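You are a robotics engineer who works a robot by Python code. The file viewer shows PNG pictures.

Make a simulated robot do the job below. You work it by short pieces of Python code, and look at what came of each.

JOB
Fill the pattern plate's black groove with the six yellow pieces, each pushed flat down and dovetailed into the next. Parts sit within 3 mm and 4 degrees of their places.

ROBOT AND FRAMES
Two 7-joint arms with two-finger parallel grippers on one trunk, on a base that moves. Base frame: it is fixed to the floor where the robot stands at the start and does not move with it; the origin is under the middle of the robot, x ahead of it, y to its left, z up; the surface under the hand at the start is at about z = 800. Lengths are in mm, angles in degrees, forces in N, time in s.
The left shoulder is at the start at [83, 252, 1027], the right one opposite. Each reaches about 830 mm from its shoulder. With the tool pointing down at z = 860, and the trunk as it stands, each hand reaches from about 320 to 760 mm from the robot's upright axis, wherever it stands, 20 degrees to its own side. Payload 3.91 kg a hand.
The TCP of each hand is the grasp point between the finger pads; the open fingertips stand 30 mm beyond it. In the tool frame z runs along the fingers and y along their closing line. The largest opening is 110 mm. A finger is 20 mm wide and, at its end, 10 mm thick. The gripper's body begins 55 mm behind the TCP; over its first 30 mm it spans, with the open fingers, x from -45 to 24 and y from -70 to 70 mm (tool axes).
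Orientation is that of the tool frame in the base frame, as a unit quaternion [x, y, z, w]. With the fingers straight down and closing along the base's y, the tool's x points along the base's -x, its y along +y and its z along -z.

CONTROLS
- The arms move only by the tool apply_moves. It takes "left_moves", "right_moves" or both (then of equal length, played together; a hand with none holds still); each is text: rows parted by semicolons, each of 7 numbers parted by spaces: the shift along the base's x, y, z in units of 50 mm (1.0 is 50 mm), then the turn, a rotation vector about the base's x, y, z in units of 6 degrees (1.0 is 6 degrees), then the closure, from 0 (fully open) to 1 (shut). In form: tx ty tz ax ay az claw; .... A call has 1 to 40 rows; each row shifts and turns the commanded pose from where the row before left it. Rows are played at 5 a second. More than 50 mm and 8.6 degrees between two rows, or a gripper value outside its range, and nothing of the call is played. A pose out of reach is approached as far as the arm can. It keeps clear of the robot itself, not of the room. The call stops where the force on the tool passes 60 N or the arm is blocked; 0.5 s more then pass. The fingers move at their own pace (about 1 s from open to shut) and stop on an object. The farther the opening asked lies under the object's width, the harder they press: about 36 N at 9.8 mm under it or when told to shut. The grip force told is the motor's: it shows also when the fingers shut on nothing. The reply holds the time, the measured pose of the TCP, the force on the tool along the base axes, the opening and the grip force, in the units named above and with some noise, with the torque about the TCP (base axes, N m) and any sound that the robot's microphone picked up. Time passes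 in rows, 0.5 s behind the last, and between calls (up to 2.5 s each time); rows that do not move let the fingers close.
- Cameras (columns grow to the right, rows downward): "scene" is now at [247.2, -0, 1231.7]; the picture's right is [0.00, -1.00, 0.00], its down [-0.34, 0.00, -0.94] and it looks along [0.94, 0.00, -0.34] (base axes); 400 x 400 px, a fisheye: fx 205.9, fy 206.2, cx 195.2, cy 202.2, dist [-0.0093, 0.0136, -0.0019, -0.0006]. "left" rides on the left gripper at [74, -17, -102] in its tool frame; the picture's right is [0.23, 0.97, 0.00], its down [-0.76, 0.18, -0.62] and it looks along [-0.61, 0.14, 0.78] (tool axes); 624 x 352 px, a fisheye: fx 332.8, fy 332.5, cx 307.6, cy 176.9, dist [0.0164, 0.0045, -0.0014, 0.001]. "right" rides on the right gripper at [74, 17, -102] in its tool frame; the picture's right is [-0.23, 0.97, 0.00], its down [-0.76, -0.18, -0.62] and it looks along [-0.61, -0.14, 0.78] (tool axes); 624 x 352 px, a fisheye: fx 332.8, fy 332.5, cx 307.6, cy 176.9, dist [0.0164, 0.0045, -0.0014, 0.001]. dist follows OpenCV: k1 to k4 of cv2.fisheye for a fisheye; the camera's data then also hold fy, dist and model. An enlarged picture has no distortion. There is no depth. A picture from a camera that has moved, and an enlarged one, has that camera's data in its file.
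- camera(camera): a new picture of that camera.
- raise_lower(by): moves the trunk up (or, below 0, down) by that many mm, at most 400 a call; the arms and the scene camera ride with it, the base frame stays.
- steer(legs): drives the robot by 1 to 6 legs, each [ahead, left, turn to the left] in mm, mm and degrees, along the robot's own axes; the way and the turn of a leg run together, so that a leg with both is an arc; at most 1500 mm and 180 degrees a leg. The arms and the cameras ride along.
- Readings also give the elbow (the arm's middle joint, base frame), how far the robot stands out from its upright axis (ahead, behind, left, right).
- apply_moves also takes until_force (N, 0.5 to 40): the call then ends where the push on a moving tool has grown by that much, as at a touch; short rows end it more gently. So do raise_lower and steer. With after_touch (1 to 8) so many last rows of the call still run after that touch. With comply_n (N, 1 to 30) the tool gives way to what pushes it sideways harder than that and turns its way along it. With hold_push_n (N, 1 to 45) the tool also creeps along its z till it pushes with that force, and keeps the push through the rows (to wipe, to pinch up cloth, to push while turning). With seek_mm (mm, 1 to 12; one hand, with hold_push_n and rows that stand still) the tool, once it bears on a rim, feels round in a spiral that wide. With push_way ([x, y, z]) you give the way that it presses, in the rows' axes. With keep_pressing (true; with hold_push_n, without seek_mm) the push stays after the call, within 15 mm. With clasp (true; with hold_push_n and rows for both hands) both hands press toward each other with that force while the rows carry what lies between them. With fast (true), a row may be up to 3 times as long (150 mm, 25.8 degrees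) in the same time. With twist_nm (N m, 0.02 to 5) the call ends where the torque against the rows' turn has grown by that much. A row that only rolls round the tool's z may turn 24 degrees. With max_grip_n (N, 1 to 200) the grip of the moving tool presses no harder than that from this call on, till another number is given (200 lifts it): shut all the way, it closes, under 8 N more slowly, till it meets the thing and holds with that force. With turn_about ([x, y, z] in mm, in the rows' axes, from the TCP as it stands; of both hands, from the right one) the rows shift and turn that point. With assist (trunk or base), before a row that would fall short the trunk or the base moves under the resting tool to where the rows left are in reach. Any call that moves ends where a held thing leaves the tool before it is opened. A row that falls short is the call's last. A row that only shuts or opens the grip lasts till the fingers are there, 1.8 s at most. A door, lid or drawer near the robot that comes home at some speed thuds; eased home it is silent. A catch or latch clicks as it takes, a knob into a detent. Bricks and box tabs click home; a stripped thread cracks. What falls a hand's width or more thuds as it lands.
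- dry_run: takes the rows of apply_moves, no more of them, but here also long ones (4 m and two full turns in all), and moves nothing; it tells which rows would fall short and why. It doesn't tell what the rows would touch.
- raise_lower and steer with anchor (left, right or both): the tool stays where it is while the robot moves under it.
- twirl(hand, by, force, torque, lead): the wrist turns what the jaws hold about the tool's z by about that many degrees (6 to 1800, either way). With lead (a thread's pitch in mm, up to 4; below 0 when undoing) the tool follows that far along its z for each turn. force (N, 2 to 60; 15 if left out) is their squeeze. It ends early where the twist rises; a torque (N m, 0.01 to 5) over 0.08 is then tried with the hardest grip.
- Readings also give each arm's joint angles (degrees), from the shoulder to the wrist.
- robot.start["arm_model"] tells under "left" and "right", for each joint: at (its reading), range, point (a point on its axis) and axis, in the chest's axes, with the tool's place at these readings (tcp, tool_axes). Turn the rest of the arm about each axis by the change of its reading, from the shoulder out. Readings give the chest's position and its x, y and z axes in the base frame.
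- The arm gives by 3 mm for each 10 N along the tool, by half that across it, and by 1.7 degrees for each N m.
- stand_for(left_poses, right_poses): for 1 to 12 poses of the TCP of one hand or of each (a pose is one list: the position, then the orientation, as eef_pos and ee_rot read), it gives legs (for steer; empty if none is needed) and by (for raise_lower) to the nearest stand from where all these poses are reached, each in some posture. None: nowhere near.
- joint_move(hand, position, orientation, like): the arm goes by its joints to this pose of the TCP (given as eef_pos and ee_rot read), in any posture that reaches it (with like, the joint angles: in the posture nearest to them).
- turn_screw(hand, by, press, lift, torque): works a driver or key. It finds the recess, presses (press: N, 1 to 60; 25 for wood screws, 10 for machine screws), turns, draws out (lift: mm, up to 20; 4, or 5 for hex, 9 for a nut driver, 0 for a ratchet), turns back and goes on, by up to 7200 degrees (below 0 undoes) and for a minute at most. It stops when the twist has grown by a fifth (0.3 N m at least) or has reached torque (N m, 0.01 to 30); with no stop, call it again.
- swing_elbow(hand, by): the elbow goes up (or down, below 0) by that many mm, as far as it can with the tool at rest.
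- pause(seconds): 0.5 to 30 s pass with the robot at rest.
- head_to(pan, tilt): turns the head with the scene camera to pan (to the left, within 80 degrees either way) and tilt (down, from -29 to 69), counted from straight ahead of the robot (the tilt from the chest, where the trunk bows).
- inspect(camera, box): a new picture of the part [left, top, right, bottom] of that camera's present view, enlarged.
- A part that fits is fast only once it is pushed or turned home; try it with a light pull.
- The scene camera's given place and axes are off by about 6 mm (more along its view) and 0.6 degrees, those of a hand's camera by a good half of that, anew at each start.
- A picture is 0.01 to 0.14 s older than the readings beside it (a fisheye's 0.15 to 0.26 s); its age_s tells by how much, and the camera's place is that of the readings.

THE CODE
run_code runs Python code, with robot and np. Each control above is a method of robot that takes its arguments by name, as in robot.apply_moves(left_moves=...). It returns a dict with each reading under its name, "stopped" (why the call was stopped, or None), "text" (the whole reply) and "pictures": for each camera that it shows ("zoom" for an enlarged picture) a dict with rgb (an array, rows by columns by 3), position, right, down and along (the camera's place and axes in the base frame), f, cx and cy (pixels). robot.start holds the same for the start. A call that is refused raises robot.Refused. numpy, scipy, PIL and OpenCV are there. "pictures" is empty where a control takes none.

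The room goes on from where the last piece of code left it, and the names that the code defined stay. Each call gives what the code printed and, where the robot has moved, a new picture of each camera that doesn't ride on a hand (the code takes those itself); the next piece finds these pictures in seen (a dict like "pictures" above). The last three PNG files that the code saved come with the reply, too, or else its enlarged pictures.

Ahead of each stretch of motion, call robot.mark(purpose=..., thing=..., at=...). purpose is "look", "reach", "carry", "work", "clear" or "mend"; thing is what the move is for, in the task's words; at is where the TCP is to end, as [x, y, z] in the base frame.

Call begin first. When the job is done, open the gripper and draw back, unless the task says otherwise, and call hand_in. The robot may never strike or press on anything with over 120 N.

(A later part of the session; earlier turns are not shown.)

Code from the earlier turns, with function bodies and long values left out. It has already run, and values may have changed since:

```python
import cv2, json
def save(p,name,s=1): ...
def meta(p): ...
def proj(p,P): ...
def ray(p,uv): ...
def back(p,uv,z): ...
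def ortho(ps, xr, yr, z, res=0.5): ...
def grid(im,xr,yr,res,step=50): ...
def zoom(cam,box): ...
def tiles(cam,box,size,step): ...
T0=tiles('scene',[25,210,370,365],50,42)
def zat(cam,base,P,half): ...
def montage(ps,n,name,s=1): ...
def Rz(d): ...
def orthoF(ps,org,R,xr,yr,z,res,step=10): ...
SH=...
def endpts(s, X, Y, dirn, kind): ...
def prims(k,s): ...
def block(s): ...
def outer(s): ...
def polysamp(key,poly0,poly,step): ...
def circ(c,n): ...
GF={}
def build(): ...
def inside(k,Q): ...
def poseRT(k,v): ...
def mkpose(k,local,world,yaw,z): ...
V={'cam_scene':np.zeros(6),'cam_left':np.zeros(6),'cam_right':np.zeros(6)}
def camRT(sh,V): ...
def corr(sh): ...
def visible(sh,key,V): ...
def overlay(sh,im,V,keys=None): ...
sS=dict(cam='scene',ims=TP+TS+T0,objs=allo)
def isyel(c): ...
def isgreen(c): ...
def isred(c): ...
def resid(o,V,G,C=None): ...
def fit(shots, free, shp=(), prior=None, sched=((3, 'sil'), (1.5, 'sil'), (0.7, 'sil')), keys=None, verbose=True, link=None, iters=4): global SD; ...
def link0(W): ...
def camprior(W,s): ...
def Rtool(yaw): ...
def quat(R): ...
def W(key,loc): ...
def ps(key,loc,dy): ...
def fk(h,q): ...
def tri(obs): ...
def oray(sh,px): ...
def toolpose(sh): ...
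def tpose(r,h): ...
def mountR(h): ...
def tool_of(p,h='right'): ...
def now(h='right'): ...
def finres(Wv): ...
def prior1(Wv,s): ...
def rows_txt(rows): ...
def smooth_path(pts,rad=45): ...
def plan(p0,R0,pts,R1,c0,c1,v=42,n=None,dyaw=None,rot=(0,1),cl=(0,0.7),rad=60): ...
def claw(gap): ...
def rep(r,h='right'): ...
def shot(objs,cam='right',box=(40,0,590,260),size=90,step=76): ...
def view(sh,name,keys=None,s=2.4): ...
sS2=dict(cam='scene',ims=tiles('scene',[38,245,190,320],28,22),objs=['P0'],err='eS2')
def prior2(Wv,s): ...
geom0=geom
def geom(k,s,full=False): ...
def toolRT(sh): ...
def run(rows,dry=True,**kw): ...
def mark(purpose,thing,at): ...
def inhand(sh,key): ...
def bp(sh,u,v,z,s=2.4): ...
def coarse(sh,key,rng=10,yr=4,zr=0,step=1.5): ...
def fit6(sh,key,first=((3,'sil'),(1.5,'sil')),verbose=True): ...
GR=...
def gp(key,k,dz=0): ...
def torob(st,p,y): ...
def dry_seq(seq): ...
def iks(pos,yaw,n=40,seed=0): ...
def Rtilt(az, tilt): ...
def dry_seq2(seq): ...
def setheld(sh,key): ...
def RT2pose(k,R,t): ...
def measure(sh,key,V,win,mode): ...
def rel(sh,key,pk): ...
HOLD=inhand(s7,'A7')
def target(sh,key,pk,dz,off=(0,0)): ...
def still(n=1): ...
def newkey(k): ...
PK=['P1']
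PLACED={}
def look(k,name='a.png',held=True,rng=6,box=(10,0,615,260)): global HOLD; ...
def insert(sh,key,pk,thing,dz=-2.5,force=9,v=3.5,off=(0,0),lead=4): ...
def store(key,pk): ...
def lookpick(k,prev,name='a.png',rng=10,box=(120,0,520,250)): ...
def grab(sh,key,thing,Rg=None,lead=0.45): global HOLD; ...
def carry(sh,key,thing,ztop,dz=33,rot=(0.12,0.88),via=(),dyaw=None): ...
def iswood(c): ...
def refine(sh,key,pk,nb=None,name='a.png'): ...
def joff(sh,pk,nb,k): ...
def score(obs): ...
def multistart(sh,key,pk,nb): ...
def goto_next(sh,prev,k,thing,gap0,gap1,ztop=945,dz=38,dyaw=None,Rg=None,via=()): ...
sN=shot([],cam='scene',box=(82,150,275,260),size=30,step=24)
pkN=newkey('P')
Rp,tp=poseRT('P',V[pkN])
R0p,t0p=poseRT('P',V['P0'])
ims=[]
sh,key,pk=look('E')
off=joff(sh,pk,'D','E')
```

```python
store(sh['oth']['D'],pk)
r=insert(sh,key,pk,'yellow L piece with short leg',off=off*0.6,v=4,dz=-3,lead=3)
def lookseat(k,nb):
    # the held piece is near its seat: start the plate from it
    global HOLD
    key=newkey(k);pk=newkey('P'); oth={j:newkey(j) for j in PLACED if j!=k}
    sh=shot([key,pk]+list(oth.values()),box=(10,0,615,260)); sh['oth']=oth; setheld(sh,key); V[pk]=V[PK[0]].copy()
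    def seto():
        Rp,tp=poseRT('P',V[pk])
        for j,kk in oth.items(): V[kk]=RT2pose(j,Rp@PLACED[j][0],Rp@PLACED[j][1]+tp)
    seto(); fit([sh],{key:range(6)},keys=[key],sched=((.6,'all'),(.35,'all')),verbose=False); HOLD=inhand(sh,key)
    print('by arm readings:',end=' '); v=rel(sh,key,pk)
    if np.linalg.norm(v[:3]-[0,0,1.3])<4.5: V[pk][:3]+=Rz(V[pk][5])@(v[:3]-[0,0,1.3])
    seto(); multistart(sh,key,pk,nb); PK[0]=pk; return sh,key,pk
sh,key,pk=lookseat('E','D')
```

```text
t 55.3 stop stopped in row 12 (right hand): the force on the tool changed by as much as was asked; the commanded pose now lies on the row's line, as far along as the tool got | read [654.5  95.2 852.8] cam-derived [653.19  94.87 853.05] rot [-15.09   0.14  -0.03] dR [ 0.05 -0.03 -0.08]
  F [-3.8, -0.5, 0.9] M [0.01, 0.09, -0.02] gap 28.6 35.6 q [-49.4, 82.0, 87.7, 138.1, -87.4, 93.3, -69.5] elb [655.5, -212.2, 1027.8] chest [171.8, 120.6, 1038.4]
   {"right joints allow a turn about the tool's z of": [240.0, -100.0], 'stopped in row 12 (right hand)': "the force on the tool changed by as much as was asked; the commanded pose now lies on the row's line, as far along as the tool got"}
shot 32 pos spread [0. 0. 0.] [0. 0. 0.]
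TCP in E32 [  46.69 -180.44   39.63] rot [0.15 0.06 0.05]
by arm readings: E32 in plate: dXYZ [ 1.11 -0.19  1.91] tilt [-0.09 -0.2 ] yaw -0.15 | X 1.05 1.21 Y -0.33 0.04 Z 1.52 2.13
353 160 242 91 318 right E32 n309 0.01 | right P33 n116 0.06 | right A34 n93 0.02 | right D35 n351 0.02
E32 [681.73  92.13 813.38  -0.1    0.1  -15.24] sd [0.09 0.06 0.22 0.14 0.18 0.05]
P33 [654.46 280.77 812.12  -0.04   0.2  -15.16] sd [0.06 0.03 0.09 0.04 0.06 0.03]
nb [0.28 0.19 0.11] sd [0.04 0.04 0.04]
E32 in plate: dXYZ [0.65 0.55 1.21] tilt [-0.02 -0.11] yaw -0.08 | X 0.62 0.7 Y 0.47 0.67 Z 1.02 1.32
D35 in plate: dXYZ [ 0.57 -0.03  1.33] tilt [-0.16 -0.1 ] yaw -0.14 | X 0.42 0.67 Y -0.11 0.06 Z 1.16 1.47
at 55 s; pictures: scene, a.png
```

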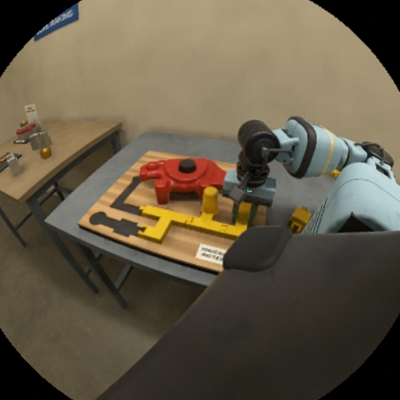

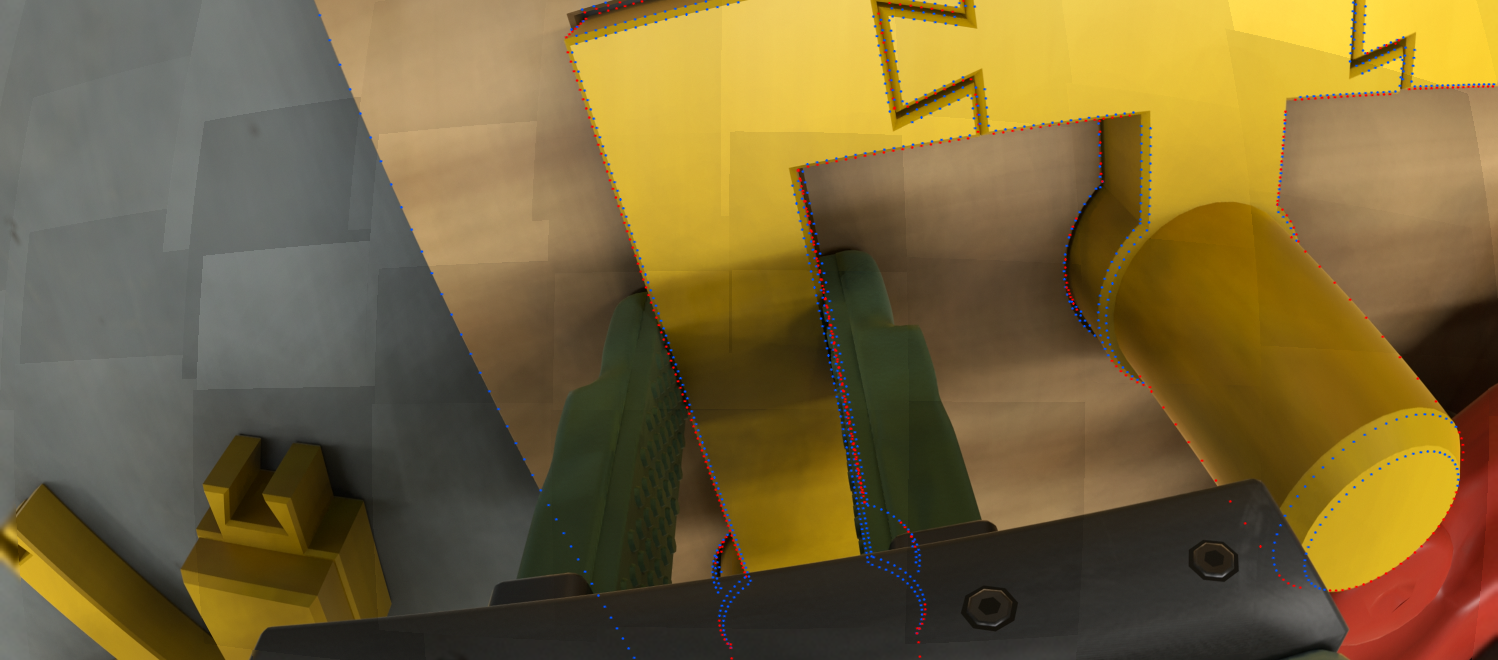

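```python
store(key,pk); store(sh['oth']['D'],pk)
GR['B']=((SH['XB'],SH['YB'],43.5),-90)
r=goto_next(sh,'yellow L piece with short leg','B','yellow filter block',42,66,ztop=915,dz=45)
sh,key=lookpick('B','By')
```

```text
t 55.8 stop None | read [654.6  95.1 852.5] cam-derived [654.64  96.61 852.79] rot [-14.55   0.14   0.08] dR [ 0.05 -0.04 -0.16]
  F [-0.1, 0.0, -0.3] M [-0.01, 0.01, -0.01] gap 42.8 0.2 q [-49.3, 82.0, 87.6, 137.9, -87.5, 93.3, -70.1] elb [655.5, -212.2, 1027.8] chest [172.2, 120.6, 1038.4]
   {'left_mean force': [0.04, 0.18, -0.4], 'right_mean force': [-1.16, -0.2, 0.44], "right joints allow a turn about the tool's z of": [240.0, -100.0]}
t 57.9 stop None | read [670.8 -75.1 885.9] cam-derived [669.74 -74.76 886.11] rot [-35.44  -0.05   0.14] dR [-0.1   0.16 -0.08]
  F [0.6, 0.3, -0.3] M [-0.05, -0.01, -0.02] gap 64.7 0.0 q [-46.3, 49.2, 96.7, 136.6, -84.0, 103.9, -83.1] elb [500.3, -320.8, 999.0] chest [172.6, 120.6, 1038.0]
   {"right joints allow a turn about the tool's z of": [250.0, -90.0]}
shot 24 pos spread [0. 0. 0.] [0. 0. 0.]
coarse B36 2.65 (array([ 3.5, -2.5, -2. ]), np.float64(0.0))
right B36 n348 0.03
B36 [674.19 -74.66 795.82   0.15   0.12  54.07] sd [0.08 0.07 0.14 0.14 0.13 0.03]
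TCP in B36 [-65.11  97.35  90.27] rot [-89.51  -0.08  -0.15]
at 58 s; pictures: scene, a.png
```

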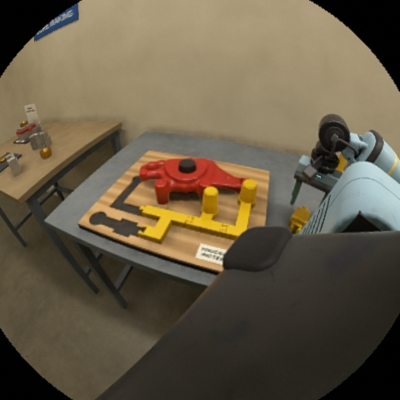

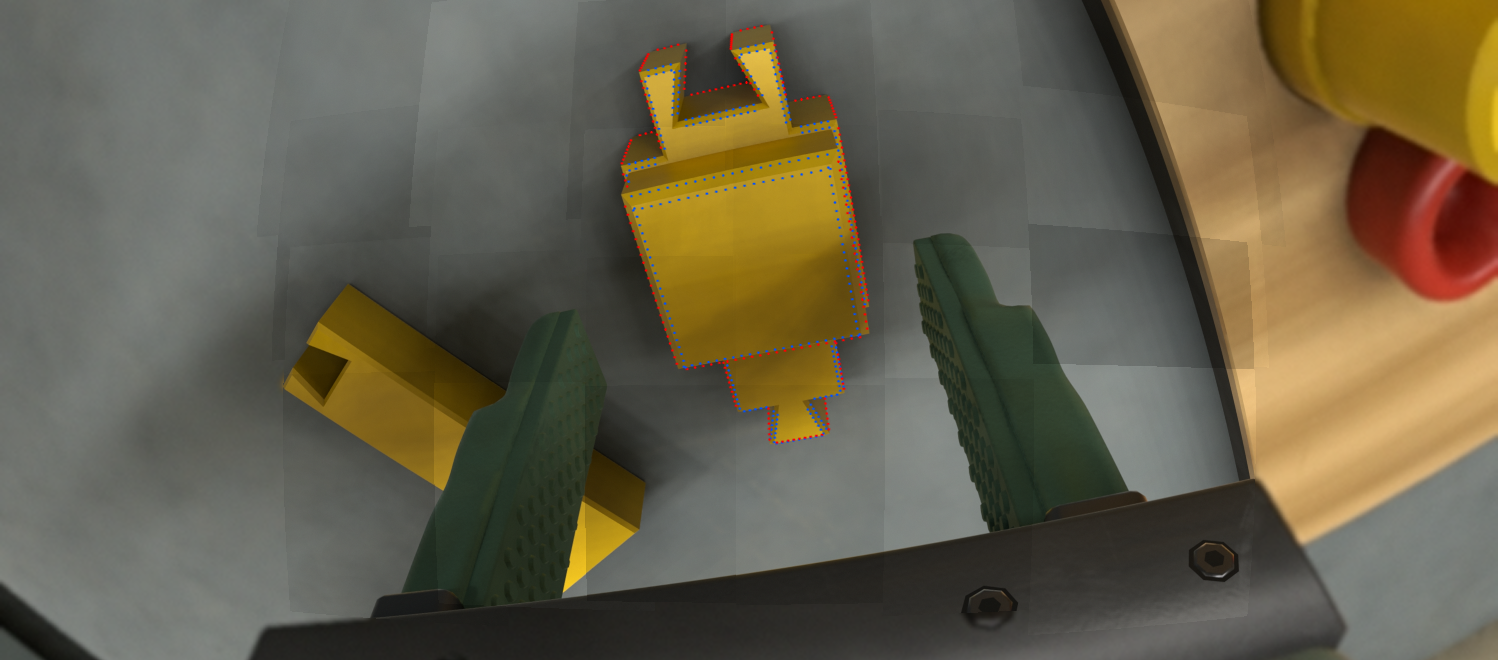

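```python
SH['dbz']=0.8;SH['drz']=0.;SH['bc']=2.0
def geom(k,s,full=False):
    o=geom0(k,s,full); P=o[0] if full else o; K=o[4] if full else GF[k][4]
    P[K=='sh',2]-=s['dgz'] if k=='P' else s['dz']
    P[K=='rsh',2]-=s['dbz'] if k=='B' else s['drz']
    return o
build()
fit([sh],{key:range(6)},shp=['bh','bH','bc','dbz'],sched=((.8,'all'),(.5,'all'),(.3,'all')))
sh,key=grab(sh,key,'yellow filter block',lead=0.35)
```

```text
right B36 n428 0.02
B36 [674.27 -74.76 795.6    0.01   0.04  54.09] sd [0.07 0.07 0.15 0.1  0.1  0.03]
{'bh': 23.14, 'bH': 39.02, 'bc': 2.03, 'dbz': 1.03}
t 60.1 stop None | read [672.6 -76.  839.4] cam-derived [670.95 -75.56 838.54] rot [-35.93  -0.16   0.1 ] dR [ 0.12  0.09 -0.07]
  F [0.1, 0.4, 0.1] M [0.02, 0.0, -0.02] gap 64.7 0.0 q [-46.3, 47.5, 86.7, 137.0, -91.7, 97.1, -84.3] elb [491.7, -324.4, 993.9] chest [172.6, 120.6, 1038.0]
   {"right joints allow a turn about the tool's z of": [250.0, -80.0]}
shot 24 pos spread [0. 0. 0.] [0. 0. 0.]
right B37 n358 0.02
B37 [673.38 -74.15 796.23   0.13  -0.05  54.1 ] sd [0.05 0.06 0.07 0.09 0.07 0.03]
TCP in B37 [-64.97  94.67  42.32] rot [-90.03  -0.04  -0.1 ]
t 61.1 stop None | read [672.5 -76.  839.3] cam-derived [670.9  -75.5  838.49] rot [-35.93  -0.18   0.08] dR [ 0.14  0.11 -0.07]
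  F [-0.1, -0.3, -0.6] M [-0.01, -0.01, 0.01] gap 48.6 35.6 q [-46.3, 47.5, 86.7, 137.0, -91.7, 97.1, -84.2] elb [491.7, -324.4, 993.9] chest [172.5, 120.7, 1038.0]
   {'left_mean force': [0.13, 0.13, 0.03], 'right_mean force': [0.08, 0.52, -0.13], "right joints allow a turn about the tool's z of": [250.0, -80.0]}
shot 24 pos spread [0. 0. 0.] [0. 0. 0.]
right B38 n343 0.02
B38 [673.3  -74.09 797.87   0.15   0.01  54.  ] sd [0.05 0.06 0.07 0.1  0.08 0.03]
TCP in B38 [-64.97  94.68  40.62] rot [-89.93  -0.05  -0.2 ]
TCP in B38 [-64.97  94.68  40.62] rot [-89.93  -0.05  -0.2 ]
at 61 s; pictures: scene, a.png
```

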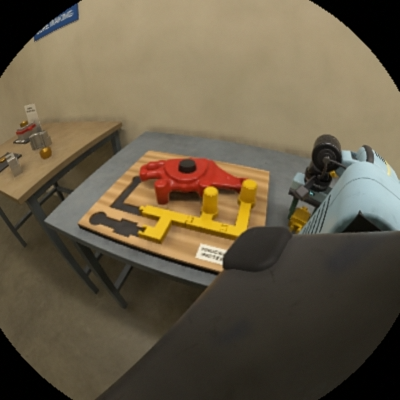

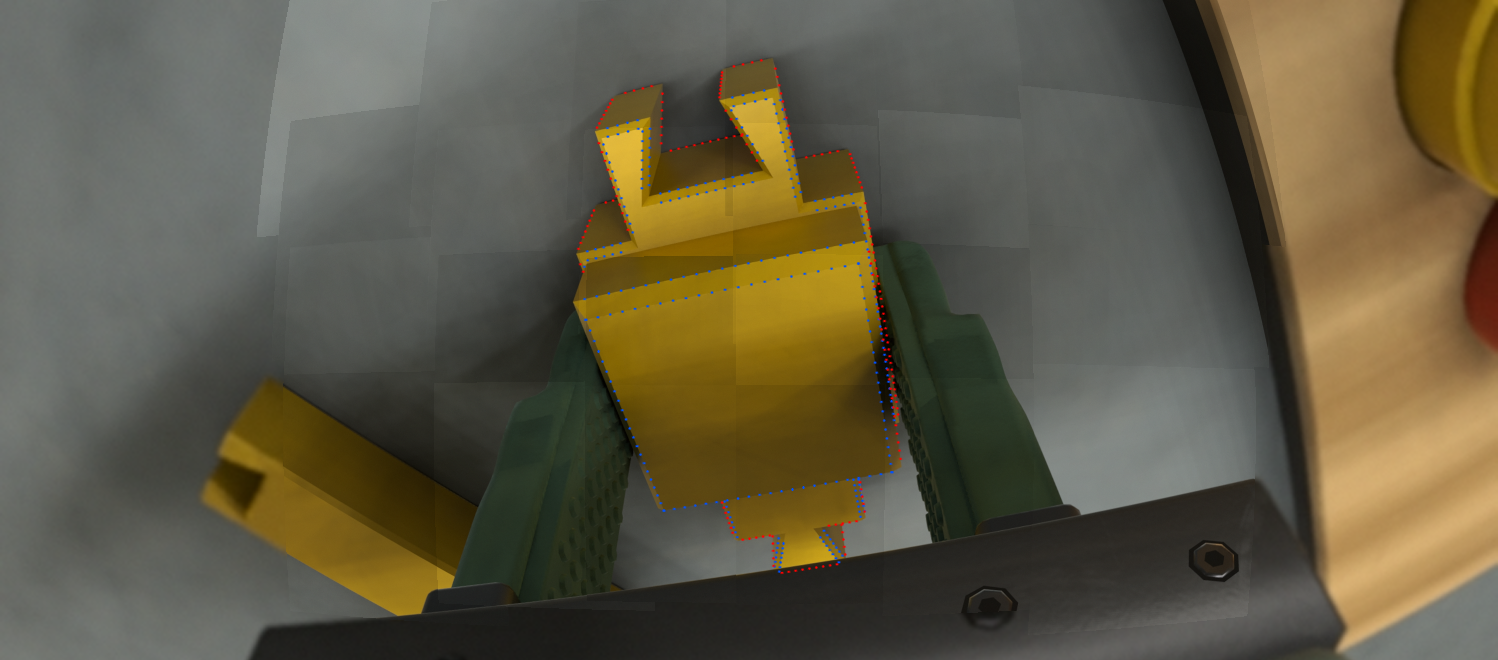

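```python
r=carry(sh,key,'yellow filter block',960,rot=(0.14,0.85))
sh,key,pk=look('B'); multistart(sh,key,pk,'A'); off=joff(sh,pk,'A','B')
```

```text
21 [616.76993963 389.20333692 885.79281933]
t 65.8 stop None | read [618.2 389.7 885.7] cam-derived [616.82 389.93 885.73] rot [-105.36    0.67    0.  ] dR [-0.08 -0.01 -0.08]
  F [-0.1, -0.5, -0.1] M [0.02, 0.01, 0.05] gap 48.6 36.0 q [-45.6, 138.0, 84.4, 98.5, -81.8, 89.9, 36.7] elb [702.1, 94.4, 1073.1] chest [172.5, 120.6, 1038.3]
   {'left_mean force': [-0.2, 0.4, 0.41], 'right_mean force': [0.1, 0.28, -1.07], "right joints allow a turn about the tool's z of": [130.0, -210.0]}
shot 32 pos spread [0. 0. 0.] [0. 0. 0.]
TCP in B39 [-64.98  94.68  40.58] rot [-89.95  -0.1   -0.19]
coarse P40 4.23 (array([-3.,  0.,  0.]), np.float64(0.0))
right B39 n407 0.01 | right P40 n310 0.03
B39 [618.39 388.29 845.12   0.21   0.72 -15.41] sd [0.04 0.04 0.08 0.06 0.08 0.02]
P40 [651.98 280.52 812.2    0.09  -0.09 -15.21] sd [0.06 0.09 0.21 0.1  0.1  0.03]
B39 in plate: dXYZ [ 1.86  1.75 32.81] tilt [-0.09  0.81] yaw -0.21 | X 1.64 2.03 Y 1.66 1.85 Z 32.45 33.23
445 186 144 370 497 right B39 n406 0.01 | right P40 n341 0.03 | right A41 n219 0.02
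B39 [618.39 388.29 845.12   0.21   0.72 -15.41] sd [0.04 0.04 0.08 0.06 0.08 0.02]
P40 [651.77 279.65 811.97   0.18  -0.12 -15.19] sd [0.05 0.06 0.1  0.06 0.08 0.03]
nb [-0.04  0.12  0.04] sd [0.07 0.06 0.05]
B39 in plate: dXYZ [ 1.85  2.71 32.88] tilt [-0.19  0.82] yaw -0.22 | X 1.62 2.03 Y 2.62 2.81 Z 32.47 33.34
A41 in plate: dXYZ [-0.37  0.14  1.29] tilt [0.03 0.06] yaw 0.14 | X -0.55 -0.19 Y -0.02 0.22 Z 1.23 1.37
neighbour offset at joint [-0.43  0.01  1.35]
at 66 s; pictures: scene, a.png
```

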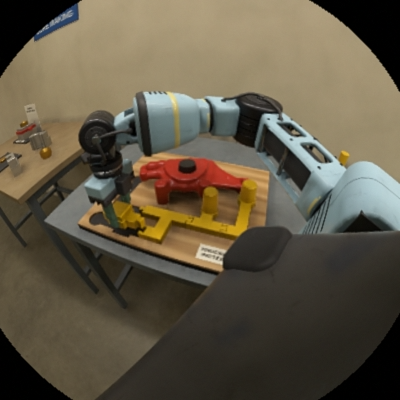

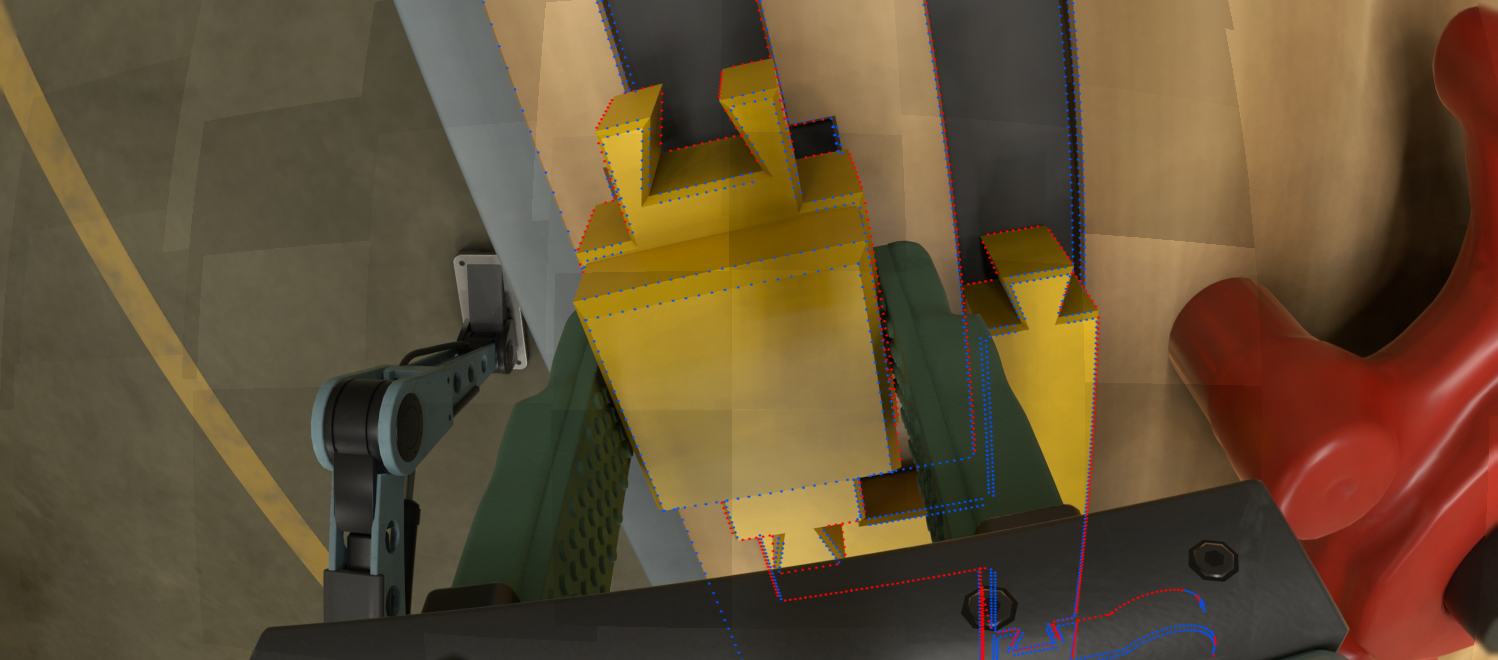

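```python
def trim(sh,key,pk,thing,off,dz=28.7):
    p,R=toolRT(sh); q,Rq=target(sh,key,pk,dz,off)
    rows=plan(p,R,[q],Rq,1,1,n=2); mark('carry',thing,q); return run(np.vstack([rows,still()]))
r=trim(sh,key,pk,'yellow filter block',off*0.6)
sh,key,pk=look('B',rng=0); multistart(sh,key,pk,'A'); multistart(sh,key,pk,'A'); off=joff(sh,pk,'A','B')
zz=[zat('right',corr(dict(sh,ims=[sh['base']]))[0],W(pk,q),30) for q in((-45,120,5),(0,78,15))]
montage([overlay(sh,z,V) for z in zz],2,'b.png')
```

```text
t 66.5 stop None | read [614.4 387.3 881.4] cam-derived [613.83 387.85 882.1 ] rot [-105.37   -0.29    0.01] dR [0.13 0.11 0.  ]
  F [-0.4, -1.1, -0.6] M [0.02, 0.04, -0.01] gap 48.6 35.4 q [-45.5, 137.9, 83.8, 100.0, -82.7, 89.4, 38.0] elb [703.9, 89.7, 1071.5] chest [172.5, 120.6, 1038.3]
   {"right joints allow a turn about the tool's z of": [130.0, -210.0]}
shot 32 pos spread [0. 0. 0.] [0. 0. 0.]
TCP in B44 [-64.98  94.68  40.58] rot [-89.95  -0.09  -0.19]
right B44 n409 0.01 | right P45 n319 0.03
B44 [616.08 386.22 841.53   0.23  -0.26 -15.42] sd [0.04 0.04 0.08 0.06 0.08 0.02]
P45 [651.82 280.12 812.07  -0.11  -0.27 -15.24] sd [0.06 0.06 0.18 0.09 0.1  0.03]
B44 in plate: dXYZ [ 0.27 -0.55 29.83] tilt [0.32 0.1 ] yaw -0.18 | X 0.08 0.42 Y -0.62 -0.46 Z 29.48 30.12
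473 135 139 471 371 right B44 n409 0.01 | right P45 n313 0.04 | right A46 n228 0.02
B44 [616.08 386.22 841.53   0.23  -0.26 -15.42] sd [0.04 0.04 0.08 0.06 0.08 0.02]
P45 [651.98 280.08 811.34   0.17  -0.44 -15.18] sd [0.06 0.06 0.1  0.06 0.08 0.03]
nb [-0.04  0.12  0.04] sd [0.07 0.07 0.05]
B44 in plate: dXYZ [ 0.27 -0.31 30.15] tilt [0.01 0.2 ] yaw -0.24 | X 0.01 0.46 Y -0.41 -0.2 Z 30.08 30.25
A46 in plate: dXYZ [-0.36  0.14  1.29] tilt [0.03 0.06] yaw 0.14 | X -0.55 -0.19 Y -0.02 0.21 Z 1.23 1.37
474 88 139 469 367 right B44 n409 0.01 | right P45 n313 0.04 | right A46 n228 0.02
B44 [616.08 386.22 841.53   0.23  -0.26 -15.42] sd [0.04 0.04 0.08 0.06 0.08 0.02]
P45 [651.98 280.08 811.34   0.16  -0.44 -15.18] sd [0.06 0.06 0.1  0.06 0.08 0.03]
nb [-0.04  0.12  0.04] sd [0.07 0.07 0.05]
B44 in plate: dXYZ [ 0.27 -0.31 30.15] tilt [0.01 0.2 ] yaw -0.24 | X 0.01 0.46 Y -0.41 -0.2 Z 30.07 30.25
A46 in plate: dXYZ [-0.36  0.14  1.29] tilt [0.03 0.06] yaw 0.14 | X -0.55 -0.19 Y -0.02 0.22 Z 1.23 1.37
neighbour offset at joint [-0.43  0.01  1.35]
at 67 s; pictures: scene, a.png, b.png
```

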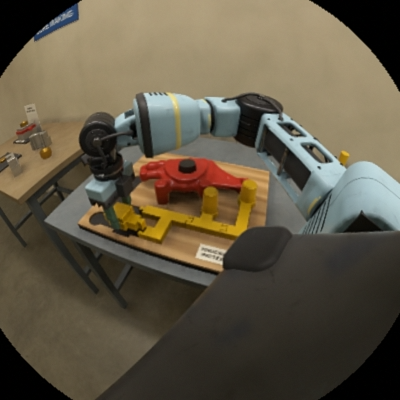

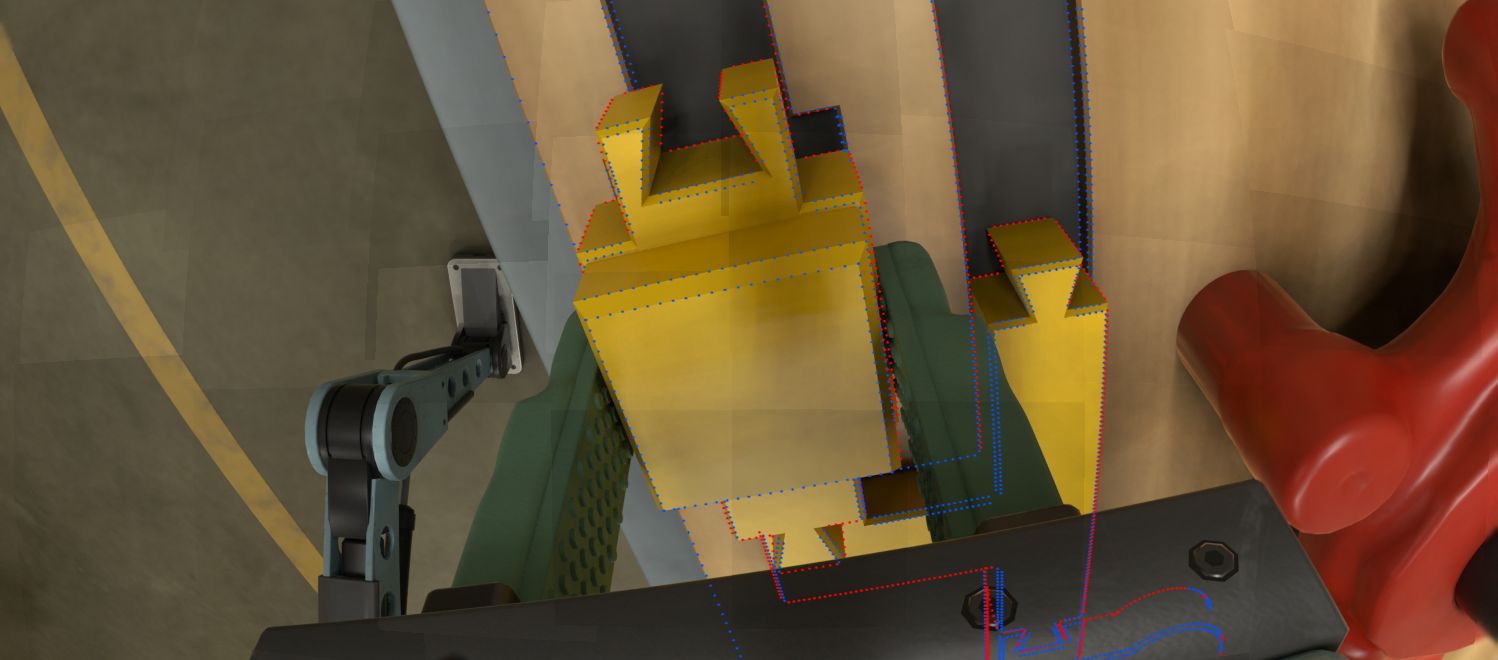

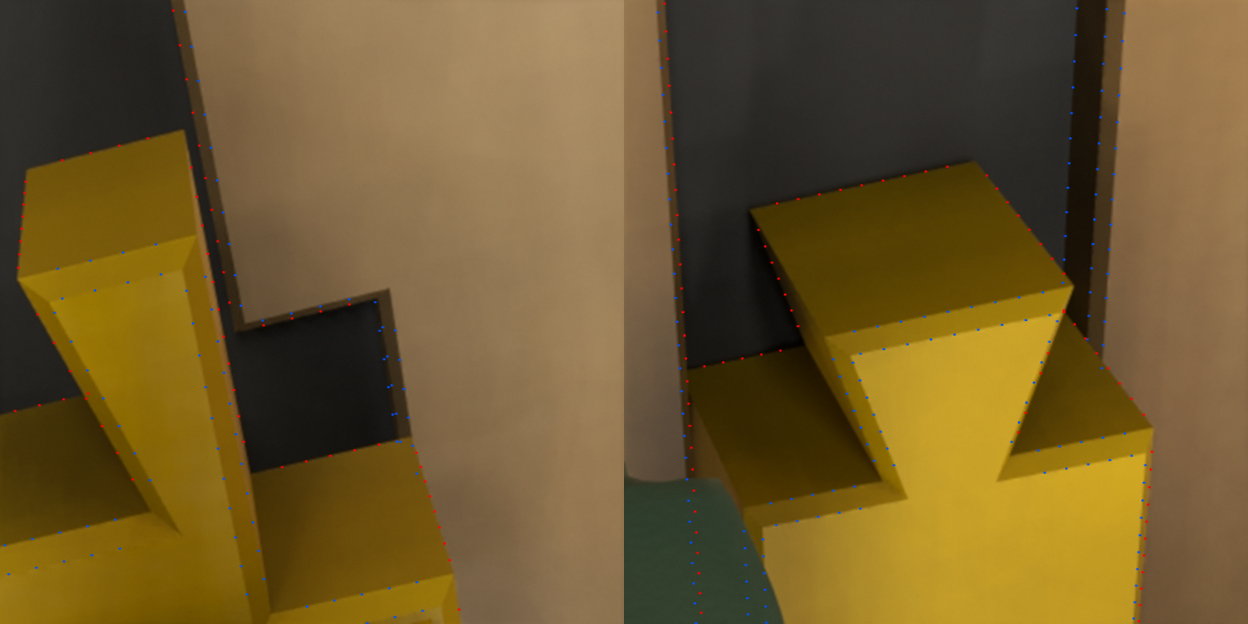

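```python
shB=(sh,key,pk)
r=insert(sh,key,pk,'yellow filter block',off=off*0.6,v=4,dz=-3,lead=3)
sh,key,pk=lookseat('B','A')
```

```text
t 69.3 stop stopped in row 11 (right hand): the force on the tool changed by as much as was asked; the commanded pose now lies on the row's line, as far along as the tool got | read [614.1 386.5 854.6] cam-derived [612.86 387.43 854.43] rot [-104.89   -0.11    0.  ] dR [-0.02 -0.05  0.03]
  F [0.0, -0.2, 0.0] M [-0.01, 0.02, 0.01] gap 48.6 35.5 q [-48.2, 137.7, 82.6, 100.5, -85.1, 86.8, 37.8] elb [706.3, 93.5, 1058.2] chest [172.4, 120.5, 1038.5]
   {"right joints allow a turn about the tool's z of": [130.0, -210.0], 'stopped in row 11 (right hand)': "the force on the tool changed by as much as was asked; the commanded pose now lies on the row's line, as far along as the tool got"}
shot 32 pos spread [0. 0. 0.] [0. 0. 0.]
TCP in B49 [-64.99  94.62  40.56] rot [-89.94  -0.1   -0.06]
by arm readings: B49 in plate: dXYZ [-0.85 -1.16  2.5 ] tilt [-0.19  0.37] yaw 0.23 | X -1.04 -0.6 Y -1.27 -1.08 Z 2.27 2.77
354 454 114 423 170 right B49 n401 0.02 | right P50 n369 0.03 | right A51 n215 0.03
B49 [615.   385.77 813.86   0.08  -0.03 -14.95] sd [0.04 0.04 0.07 0.06 0.08 0.03]
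P50 [651.56 279.61 812.52   0.05  -0.01 -15.19] sd [0.04 0.04 0.11 0.06 0.06 0.02]
nb [-0.02 -0.01  0.17] sd [0.06 0.06 0.06]
B49 in plate: dXYZ [-0.6  -0.63  1.25] tilt [ 0.03 -0.01] yaw 0.24 | X -0.8 -0.35 Y -0.75 -0.54 Z 1.21 1.28
A51 in plate: dXYZ [-0.35  0.01  1.29] tilt [0.03 0.06] yaw 0.27 | X -0.7 -0.01 Y -0.3 0.15 Z 1.23 1.37
at 69 s; pictures: scene, a.png
```

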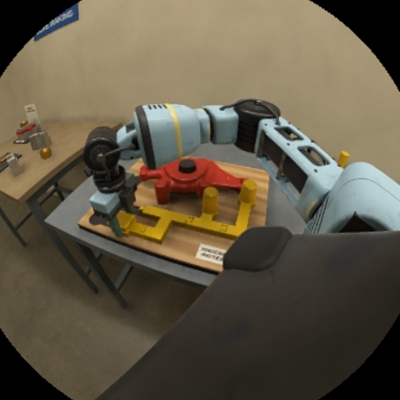

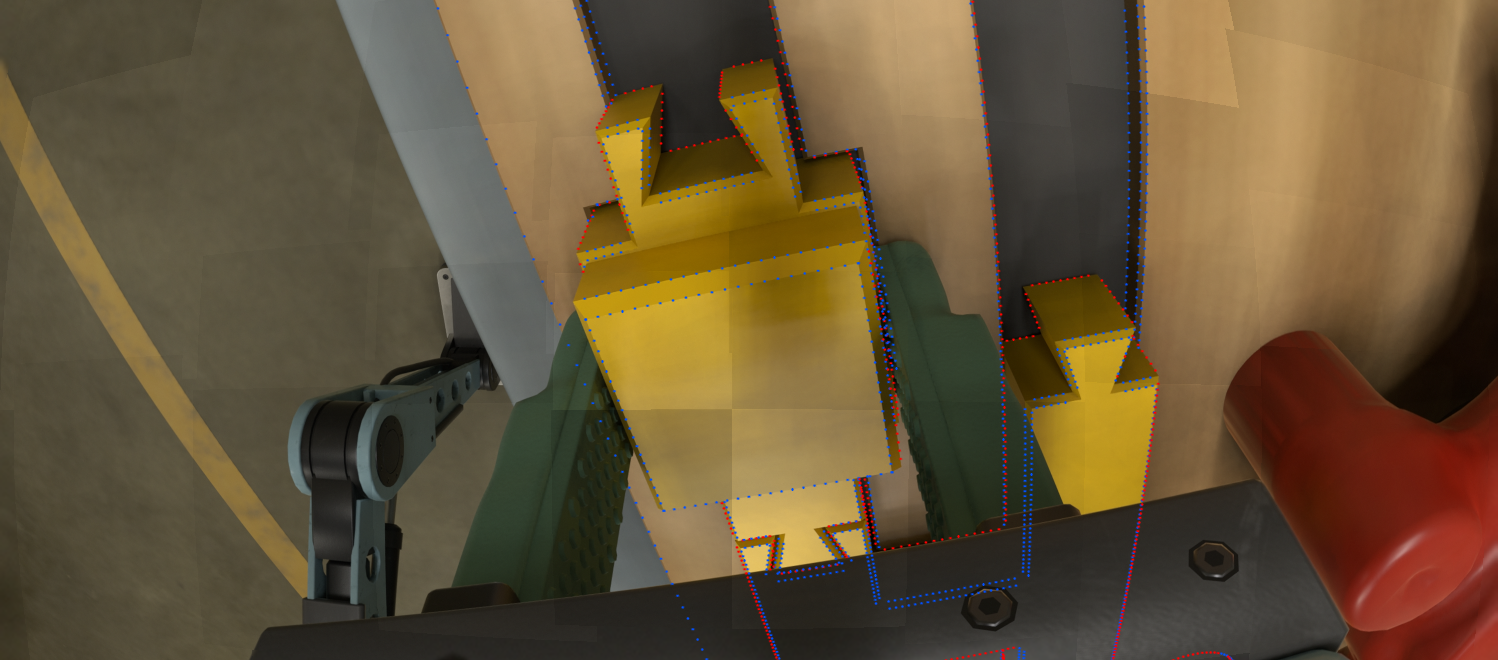

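```python
store(key,pk); store(sh['oth']['A'],pk)
GR['C']=((40,SH['YL'],43),0)
r=goto_next(sh,'yellow filter block','C','yellow L piece with long leg',61,45,ztop=955,dz=38)
sh,key=lookpick('C','Cy',box=(40,0,480,250))
```

```text
t 69.9 stop None | read [613.5 387.8 854.5] cam-derived [612.39 388.11 852.49] rot [-104.88   -0.57   -0.29] dR [0.07 0.11 0.09]
  F [1.0, 0.2, 0.4] M [0.0, -0.02, 0.02] gap 61.4 0.1 q [-48.0, 138.2, 82.4, 100.2, -85.1, 87.1, 38.0] elb [702.2, 93.5, 1061.4] chest [172.5, 120.6, 1038.5]
   {'left_mean force': [-0.05, 0.35, -0.21], 'right_mean force': [0.16, -0.16, -0.43], "right joints allow a turn about the tool's z of": [130.0, -210.0]}
t 74.6 stop None | read [ 693.3 -226.3  877.6] cam-derived [ 693.07 -226.03  877.59] rot [-91.45  -0.64   0.  ] dR [-0.09  0.07 -0.01]
  F [0.5, -0.2, -0.1] M [-0.01, 0.01, -0.01] gap 46.4 0.0 q [-48.9, 33.8, 97.5, 119.6, -89.6, 102.1, -60.3] elb [413.6, -340.6, 1000.6] chest [172.5, 120.6, 1038.2]
   {"right joints allow a turn about the tool's z of": [230.0, -110.0]}
shot 24 pos spread [0. 0. 0.] [0. 0. 0.]
coarse C54 3.44 (array([ 0.5, -2.5, -2. ]), np.float64(0.0))
right C54 n758 0.01
C54 [ 687.48 -246.71  797.55    0.13   -0.04  -91.55] sd [0.02 0.03 0.07 0.06 0.06 0.02]
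TCP in C54 [ 39.   170.59  79.99] rot [ 0.1  -0.11  0.6 ]
at 75 s; pictures: scene, a.png
```

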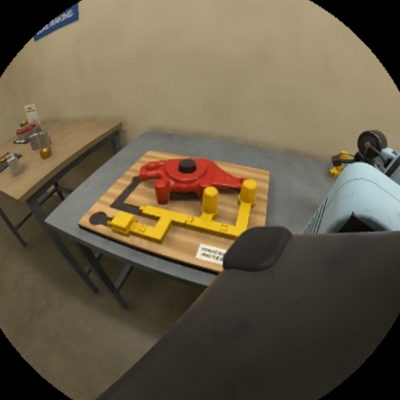

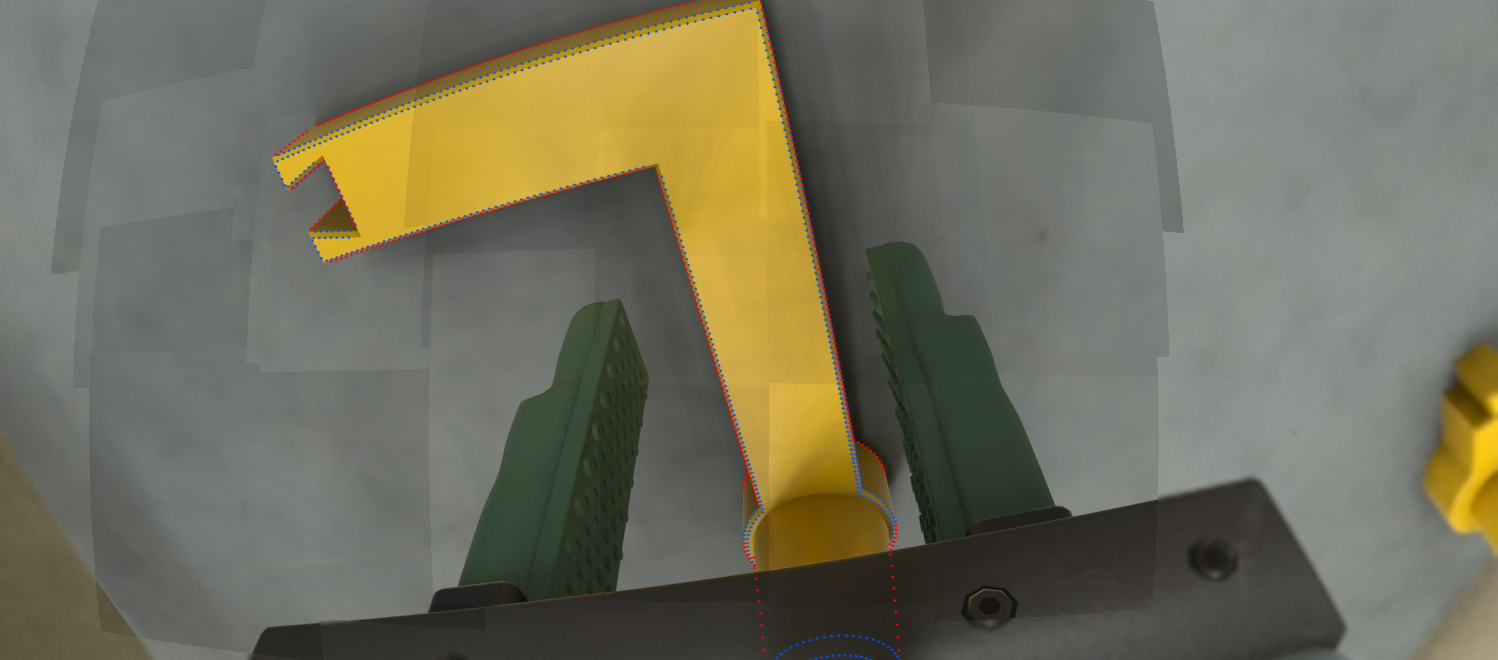

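```python
GR['C']=((42,SH['YL'],43.5),0)
sh,key=grab(sh,key,'yellow L piece with long leg')
```

```text
t 76.4 stop None | read [ 694. -229.  843.] cam-derived [ 693.15 -229.57  840.89] rot [-91.49   0.3    0.09] dR [-0.    0.1  -0.13]
  F [-0.1, 0.3, -0.4] M [0.02, -0.05, 0.01] gap 46.4 0.0 q [-47.5, 33.0, 91.0, 119.1, -93.2, 98.5, -61.5] elb [411.0, -340.6, 988.7] chest [172.5, 120.6, 1038.2]
   {"right joints allow a turn about the tool's z of": [230.0, -110.0]}
shot 24 pos spread [0. 0. 0.] [0. 0. 0.]
right C55 n551 0.03
C55 [ 687.16 -246.35  795.35    0.43    0.79  -91.65] sd [0.03 0.09 0.1  0.16 0.08 0.03]
TCP in C55 [ 42.73 170.37  45.49] rot [ 0.16 -0.32  0.49]
t 77.2 stop None | read [ 694.  -229.   843.1] cam-derived [ 693.12 -229.57  840.98] rot [-91.5    0.25   0.08] dR [-0.08  0.07 -0.12]
  F [0.6, -0.8, 0.2] M [0.02, 0.02, 0.0] gap 28.8 35.8 q [-47.5, 33.0, 91.0, 119.1, -93.2, 98.5, -61.5] elb [411.0, -340.6, 988.7] chest [172.5, 120.6, 1038.2]
   {'left_mean force': [0.0, 0.1, -0.11], 'right_mean force': [-0.32, 0.09, 0.18], "right joints allow a turn about the tool's z of": [230.0, -110.0]}
shot 24 pos spread [0. 0. 0.] [0. 0. 0.]
right C56 n312 0.01
C56 [ 686.45 -246.66  795.46    0.4     0.16  -91.52] sd [0.05 0.11 0.12 0.19 0.12 0.04]
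TCP in C56 [ 42.42 171.57  45.42] rot [ 0.02 -0.31 -0.08]
TCP in C56 [ 42.42 171.57  45.42] rot [ 0.02 -0.31 -0.08]
at 77 s; pictures: scene, a.png
```

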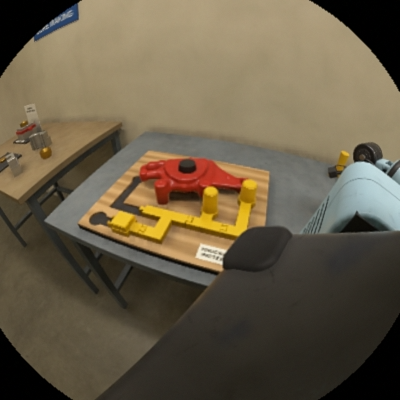

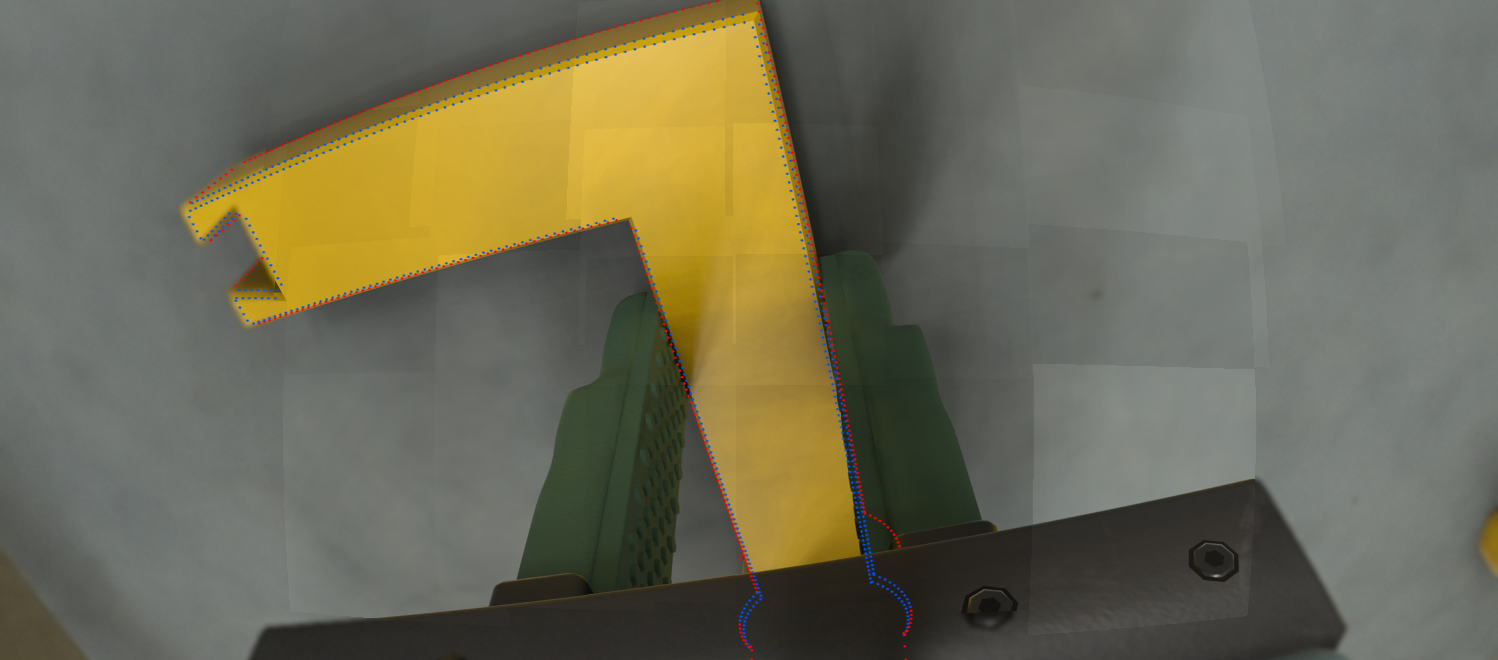

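```python
def multi1(sh,key):
    global HOLD
    v0=V[key].copy(); best=(-1,)
    for d in[(0,0,0),(1,0,0),(-1,0,0),(0,1,0),(0,-1,0),(0,0,1.5),(0,0,-1.5),(.8,0,1.5),(-.8,0,1.5),(0,.8,1.5),(0,-.8,1.5)]:
        V[key]=v0.copy(); V[key][:3]+=Rz(v0[5])@d
        s=score(fit([sh],{key:range(6)},keys=[key],sched=((.8,'all'),(.5,'all'),(.3,'all')),verbose=False,iters=3)); print(s,end=' ')
        if s>best[0]: best=(s,V[key].copy())
    V[key]=best[1]; HOLD=inhand(sh,key)
sh,key=lookpick('C',key,rng=0,box=(40,0,480,250),name='b.png'); multi1(sh,key)
V[PK[0]][3:5]=0
r=carry(sh,key,'yellow L piece with long leg',970,rot=(0.14,0.85))
sh,key,pk=look('C'); multi1(sh,key); multistart(sh,key,pk,'A'); off=joff(sh,pk,'A','C')
```

```text
shot 24 pos spread [0. 0. 0.] [0. 0. 0.]
right C57 n406 0.02
C57 [ 686.44 -246.59  795.48    0.5     0.27  -91.53] sd [0.05 0.08 0.13 0.14 0.11 0.03]
TCP in C57 [ 42.42 171.5   45.38] rot [ 0.03 -0.41  0.03]
351 183 205 283 246 315 295 199 349 461 273 TCP in C57 [ 42.82 171.14  43.34] rot [-0.04 -0.18 -0.32]
26 [737.72751543 433.55190587 888.86709125]
t 82.9 stop None | read [737.2 435.  889.2] cam-derived [736.94 433.8  890.47] rot [-15.51  -0.32  -0.31] dR [ 0.07  0.23 -0.01]
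  F [-0.4, 0.7, -1.9] M [0.02, 0.03, -0.02] gap 28.7 36.3 q [-46.5, 145.1, 82.3, 66.8, -82.3, 91.2, -77.9] elb [687.2, 130.4, 1069.7] chest [172.8, 121.5, 1039.9]
   {'left_mean force': [0.23, 0.01, -0.06], 'right_mean force': [0.0, -0.07, -2.02], "right joints allow a turn about the tool's z of": [250.0, -90.0]}
shot 32 pos spread [0. 0. 0.] [0. 0. 0.]
TCP in C58 [ 42.88 171.14  43.36] rot [-0.03 -0.19 -0.29]
coarse P59 3.9 (array([ 1.5,  0. , -2. ]), np.float64(0.0))
right C58 n509 0.01 | right P59 n374 0.06
C58 [752.1  423.81 847.17   0.02  -0.21 -15.47] sd [0.04 0.06 0.12 0.09 0.07 0.02]
P59 [653.51 278.78 812.81   0.19  -0.35 -15.16] sd [0.03 0.03 0.07 0.04 0.08 0.02]
C58 in plate: dXYZ [-2.61  0.43 33.27] tilt [-0.2   0.09] yaw -0.31 | X -3.12 -2.5 Y 0.02 0.84 Z 33.08 33.72
501 262 273 301 283 501 508 196 503 331 311 TCP in C58 [ 42.88 171.14  43.36] rot [-0.03 -0.19 -0.28]
970 288 266 976 650 right C58 n509 0.01 | right P59 n364 0.05 | right A60 n433 0.03 | right D61 n150 0.06 | right E62 n18 0.08 | right B63 n189 0.04
C58 [752.1  423.81 847.17   0.02  -0.21 -15.47] sd [0.04 0.06 0.12 0.09 0.07 0.02]
P59 [653.49 278.73 812.68   0.04  -0.02 -15.17] sd [0.02 0.03 0.03 0.02 0.04 0.01]
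nb [-0.02 -0.05 -0.04] sd [0.02 0.06 0.03]
C58 in plate: dXYZ [-2.78  0.35 34.36] tilt [ 0.04 -0.19] yaw -0.3 | X -3.28 -2.67 Y -0.05 0.75 Z 34.05 34.62
A60 in plate: dXYZ [-0.36 -0.04  1.29] tilt [0.03 0.06] yaw 0.23 | X -0.67 -0.07 Y -0.31 0.08 Z 1.23 1.37
neighbour offset at joint [-0.63  0.01  1.31]
at 83 s; pictures: scene, b.png, a.png
```

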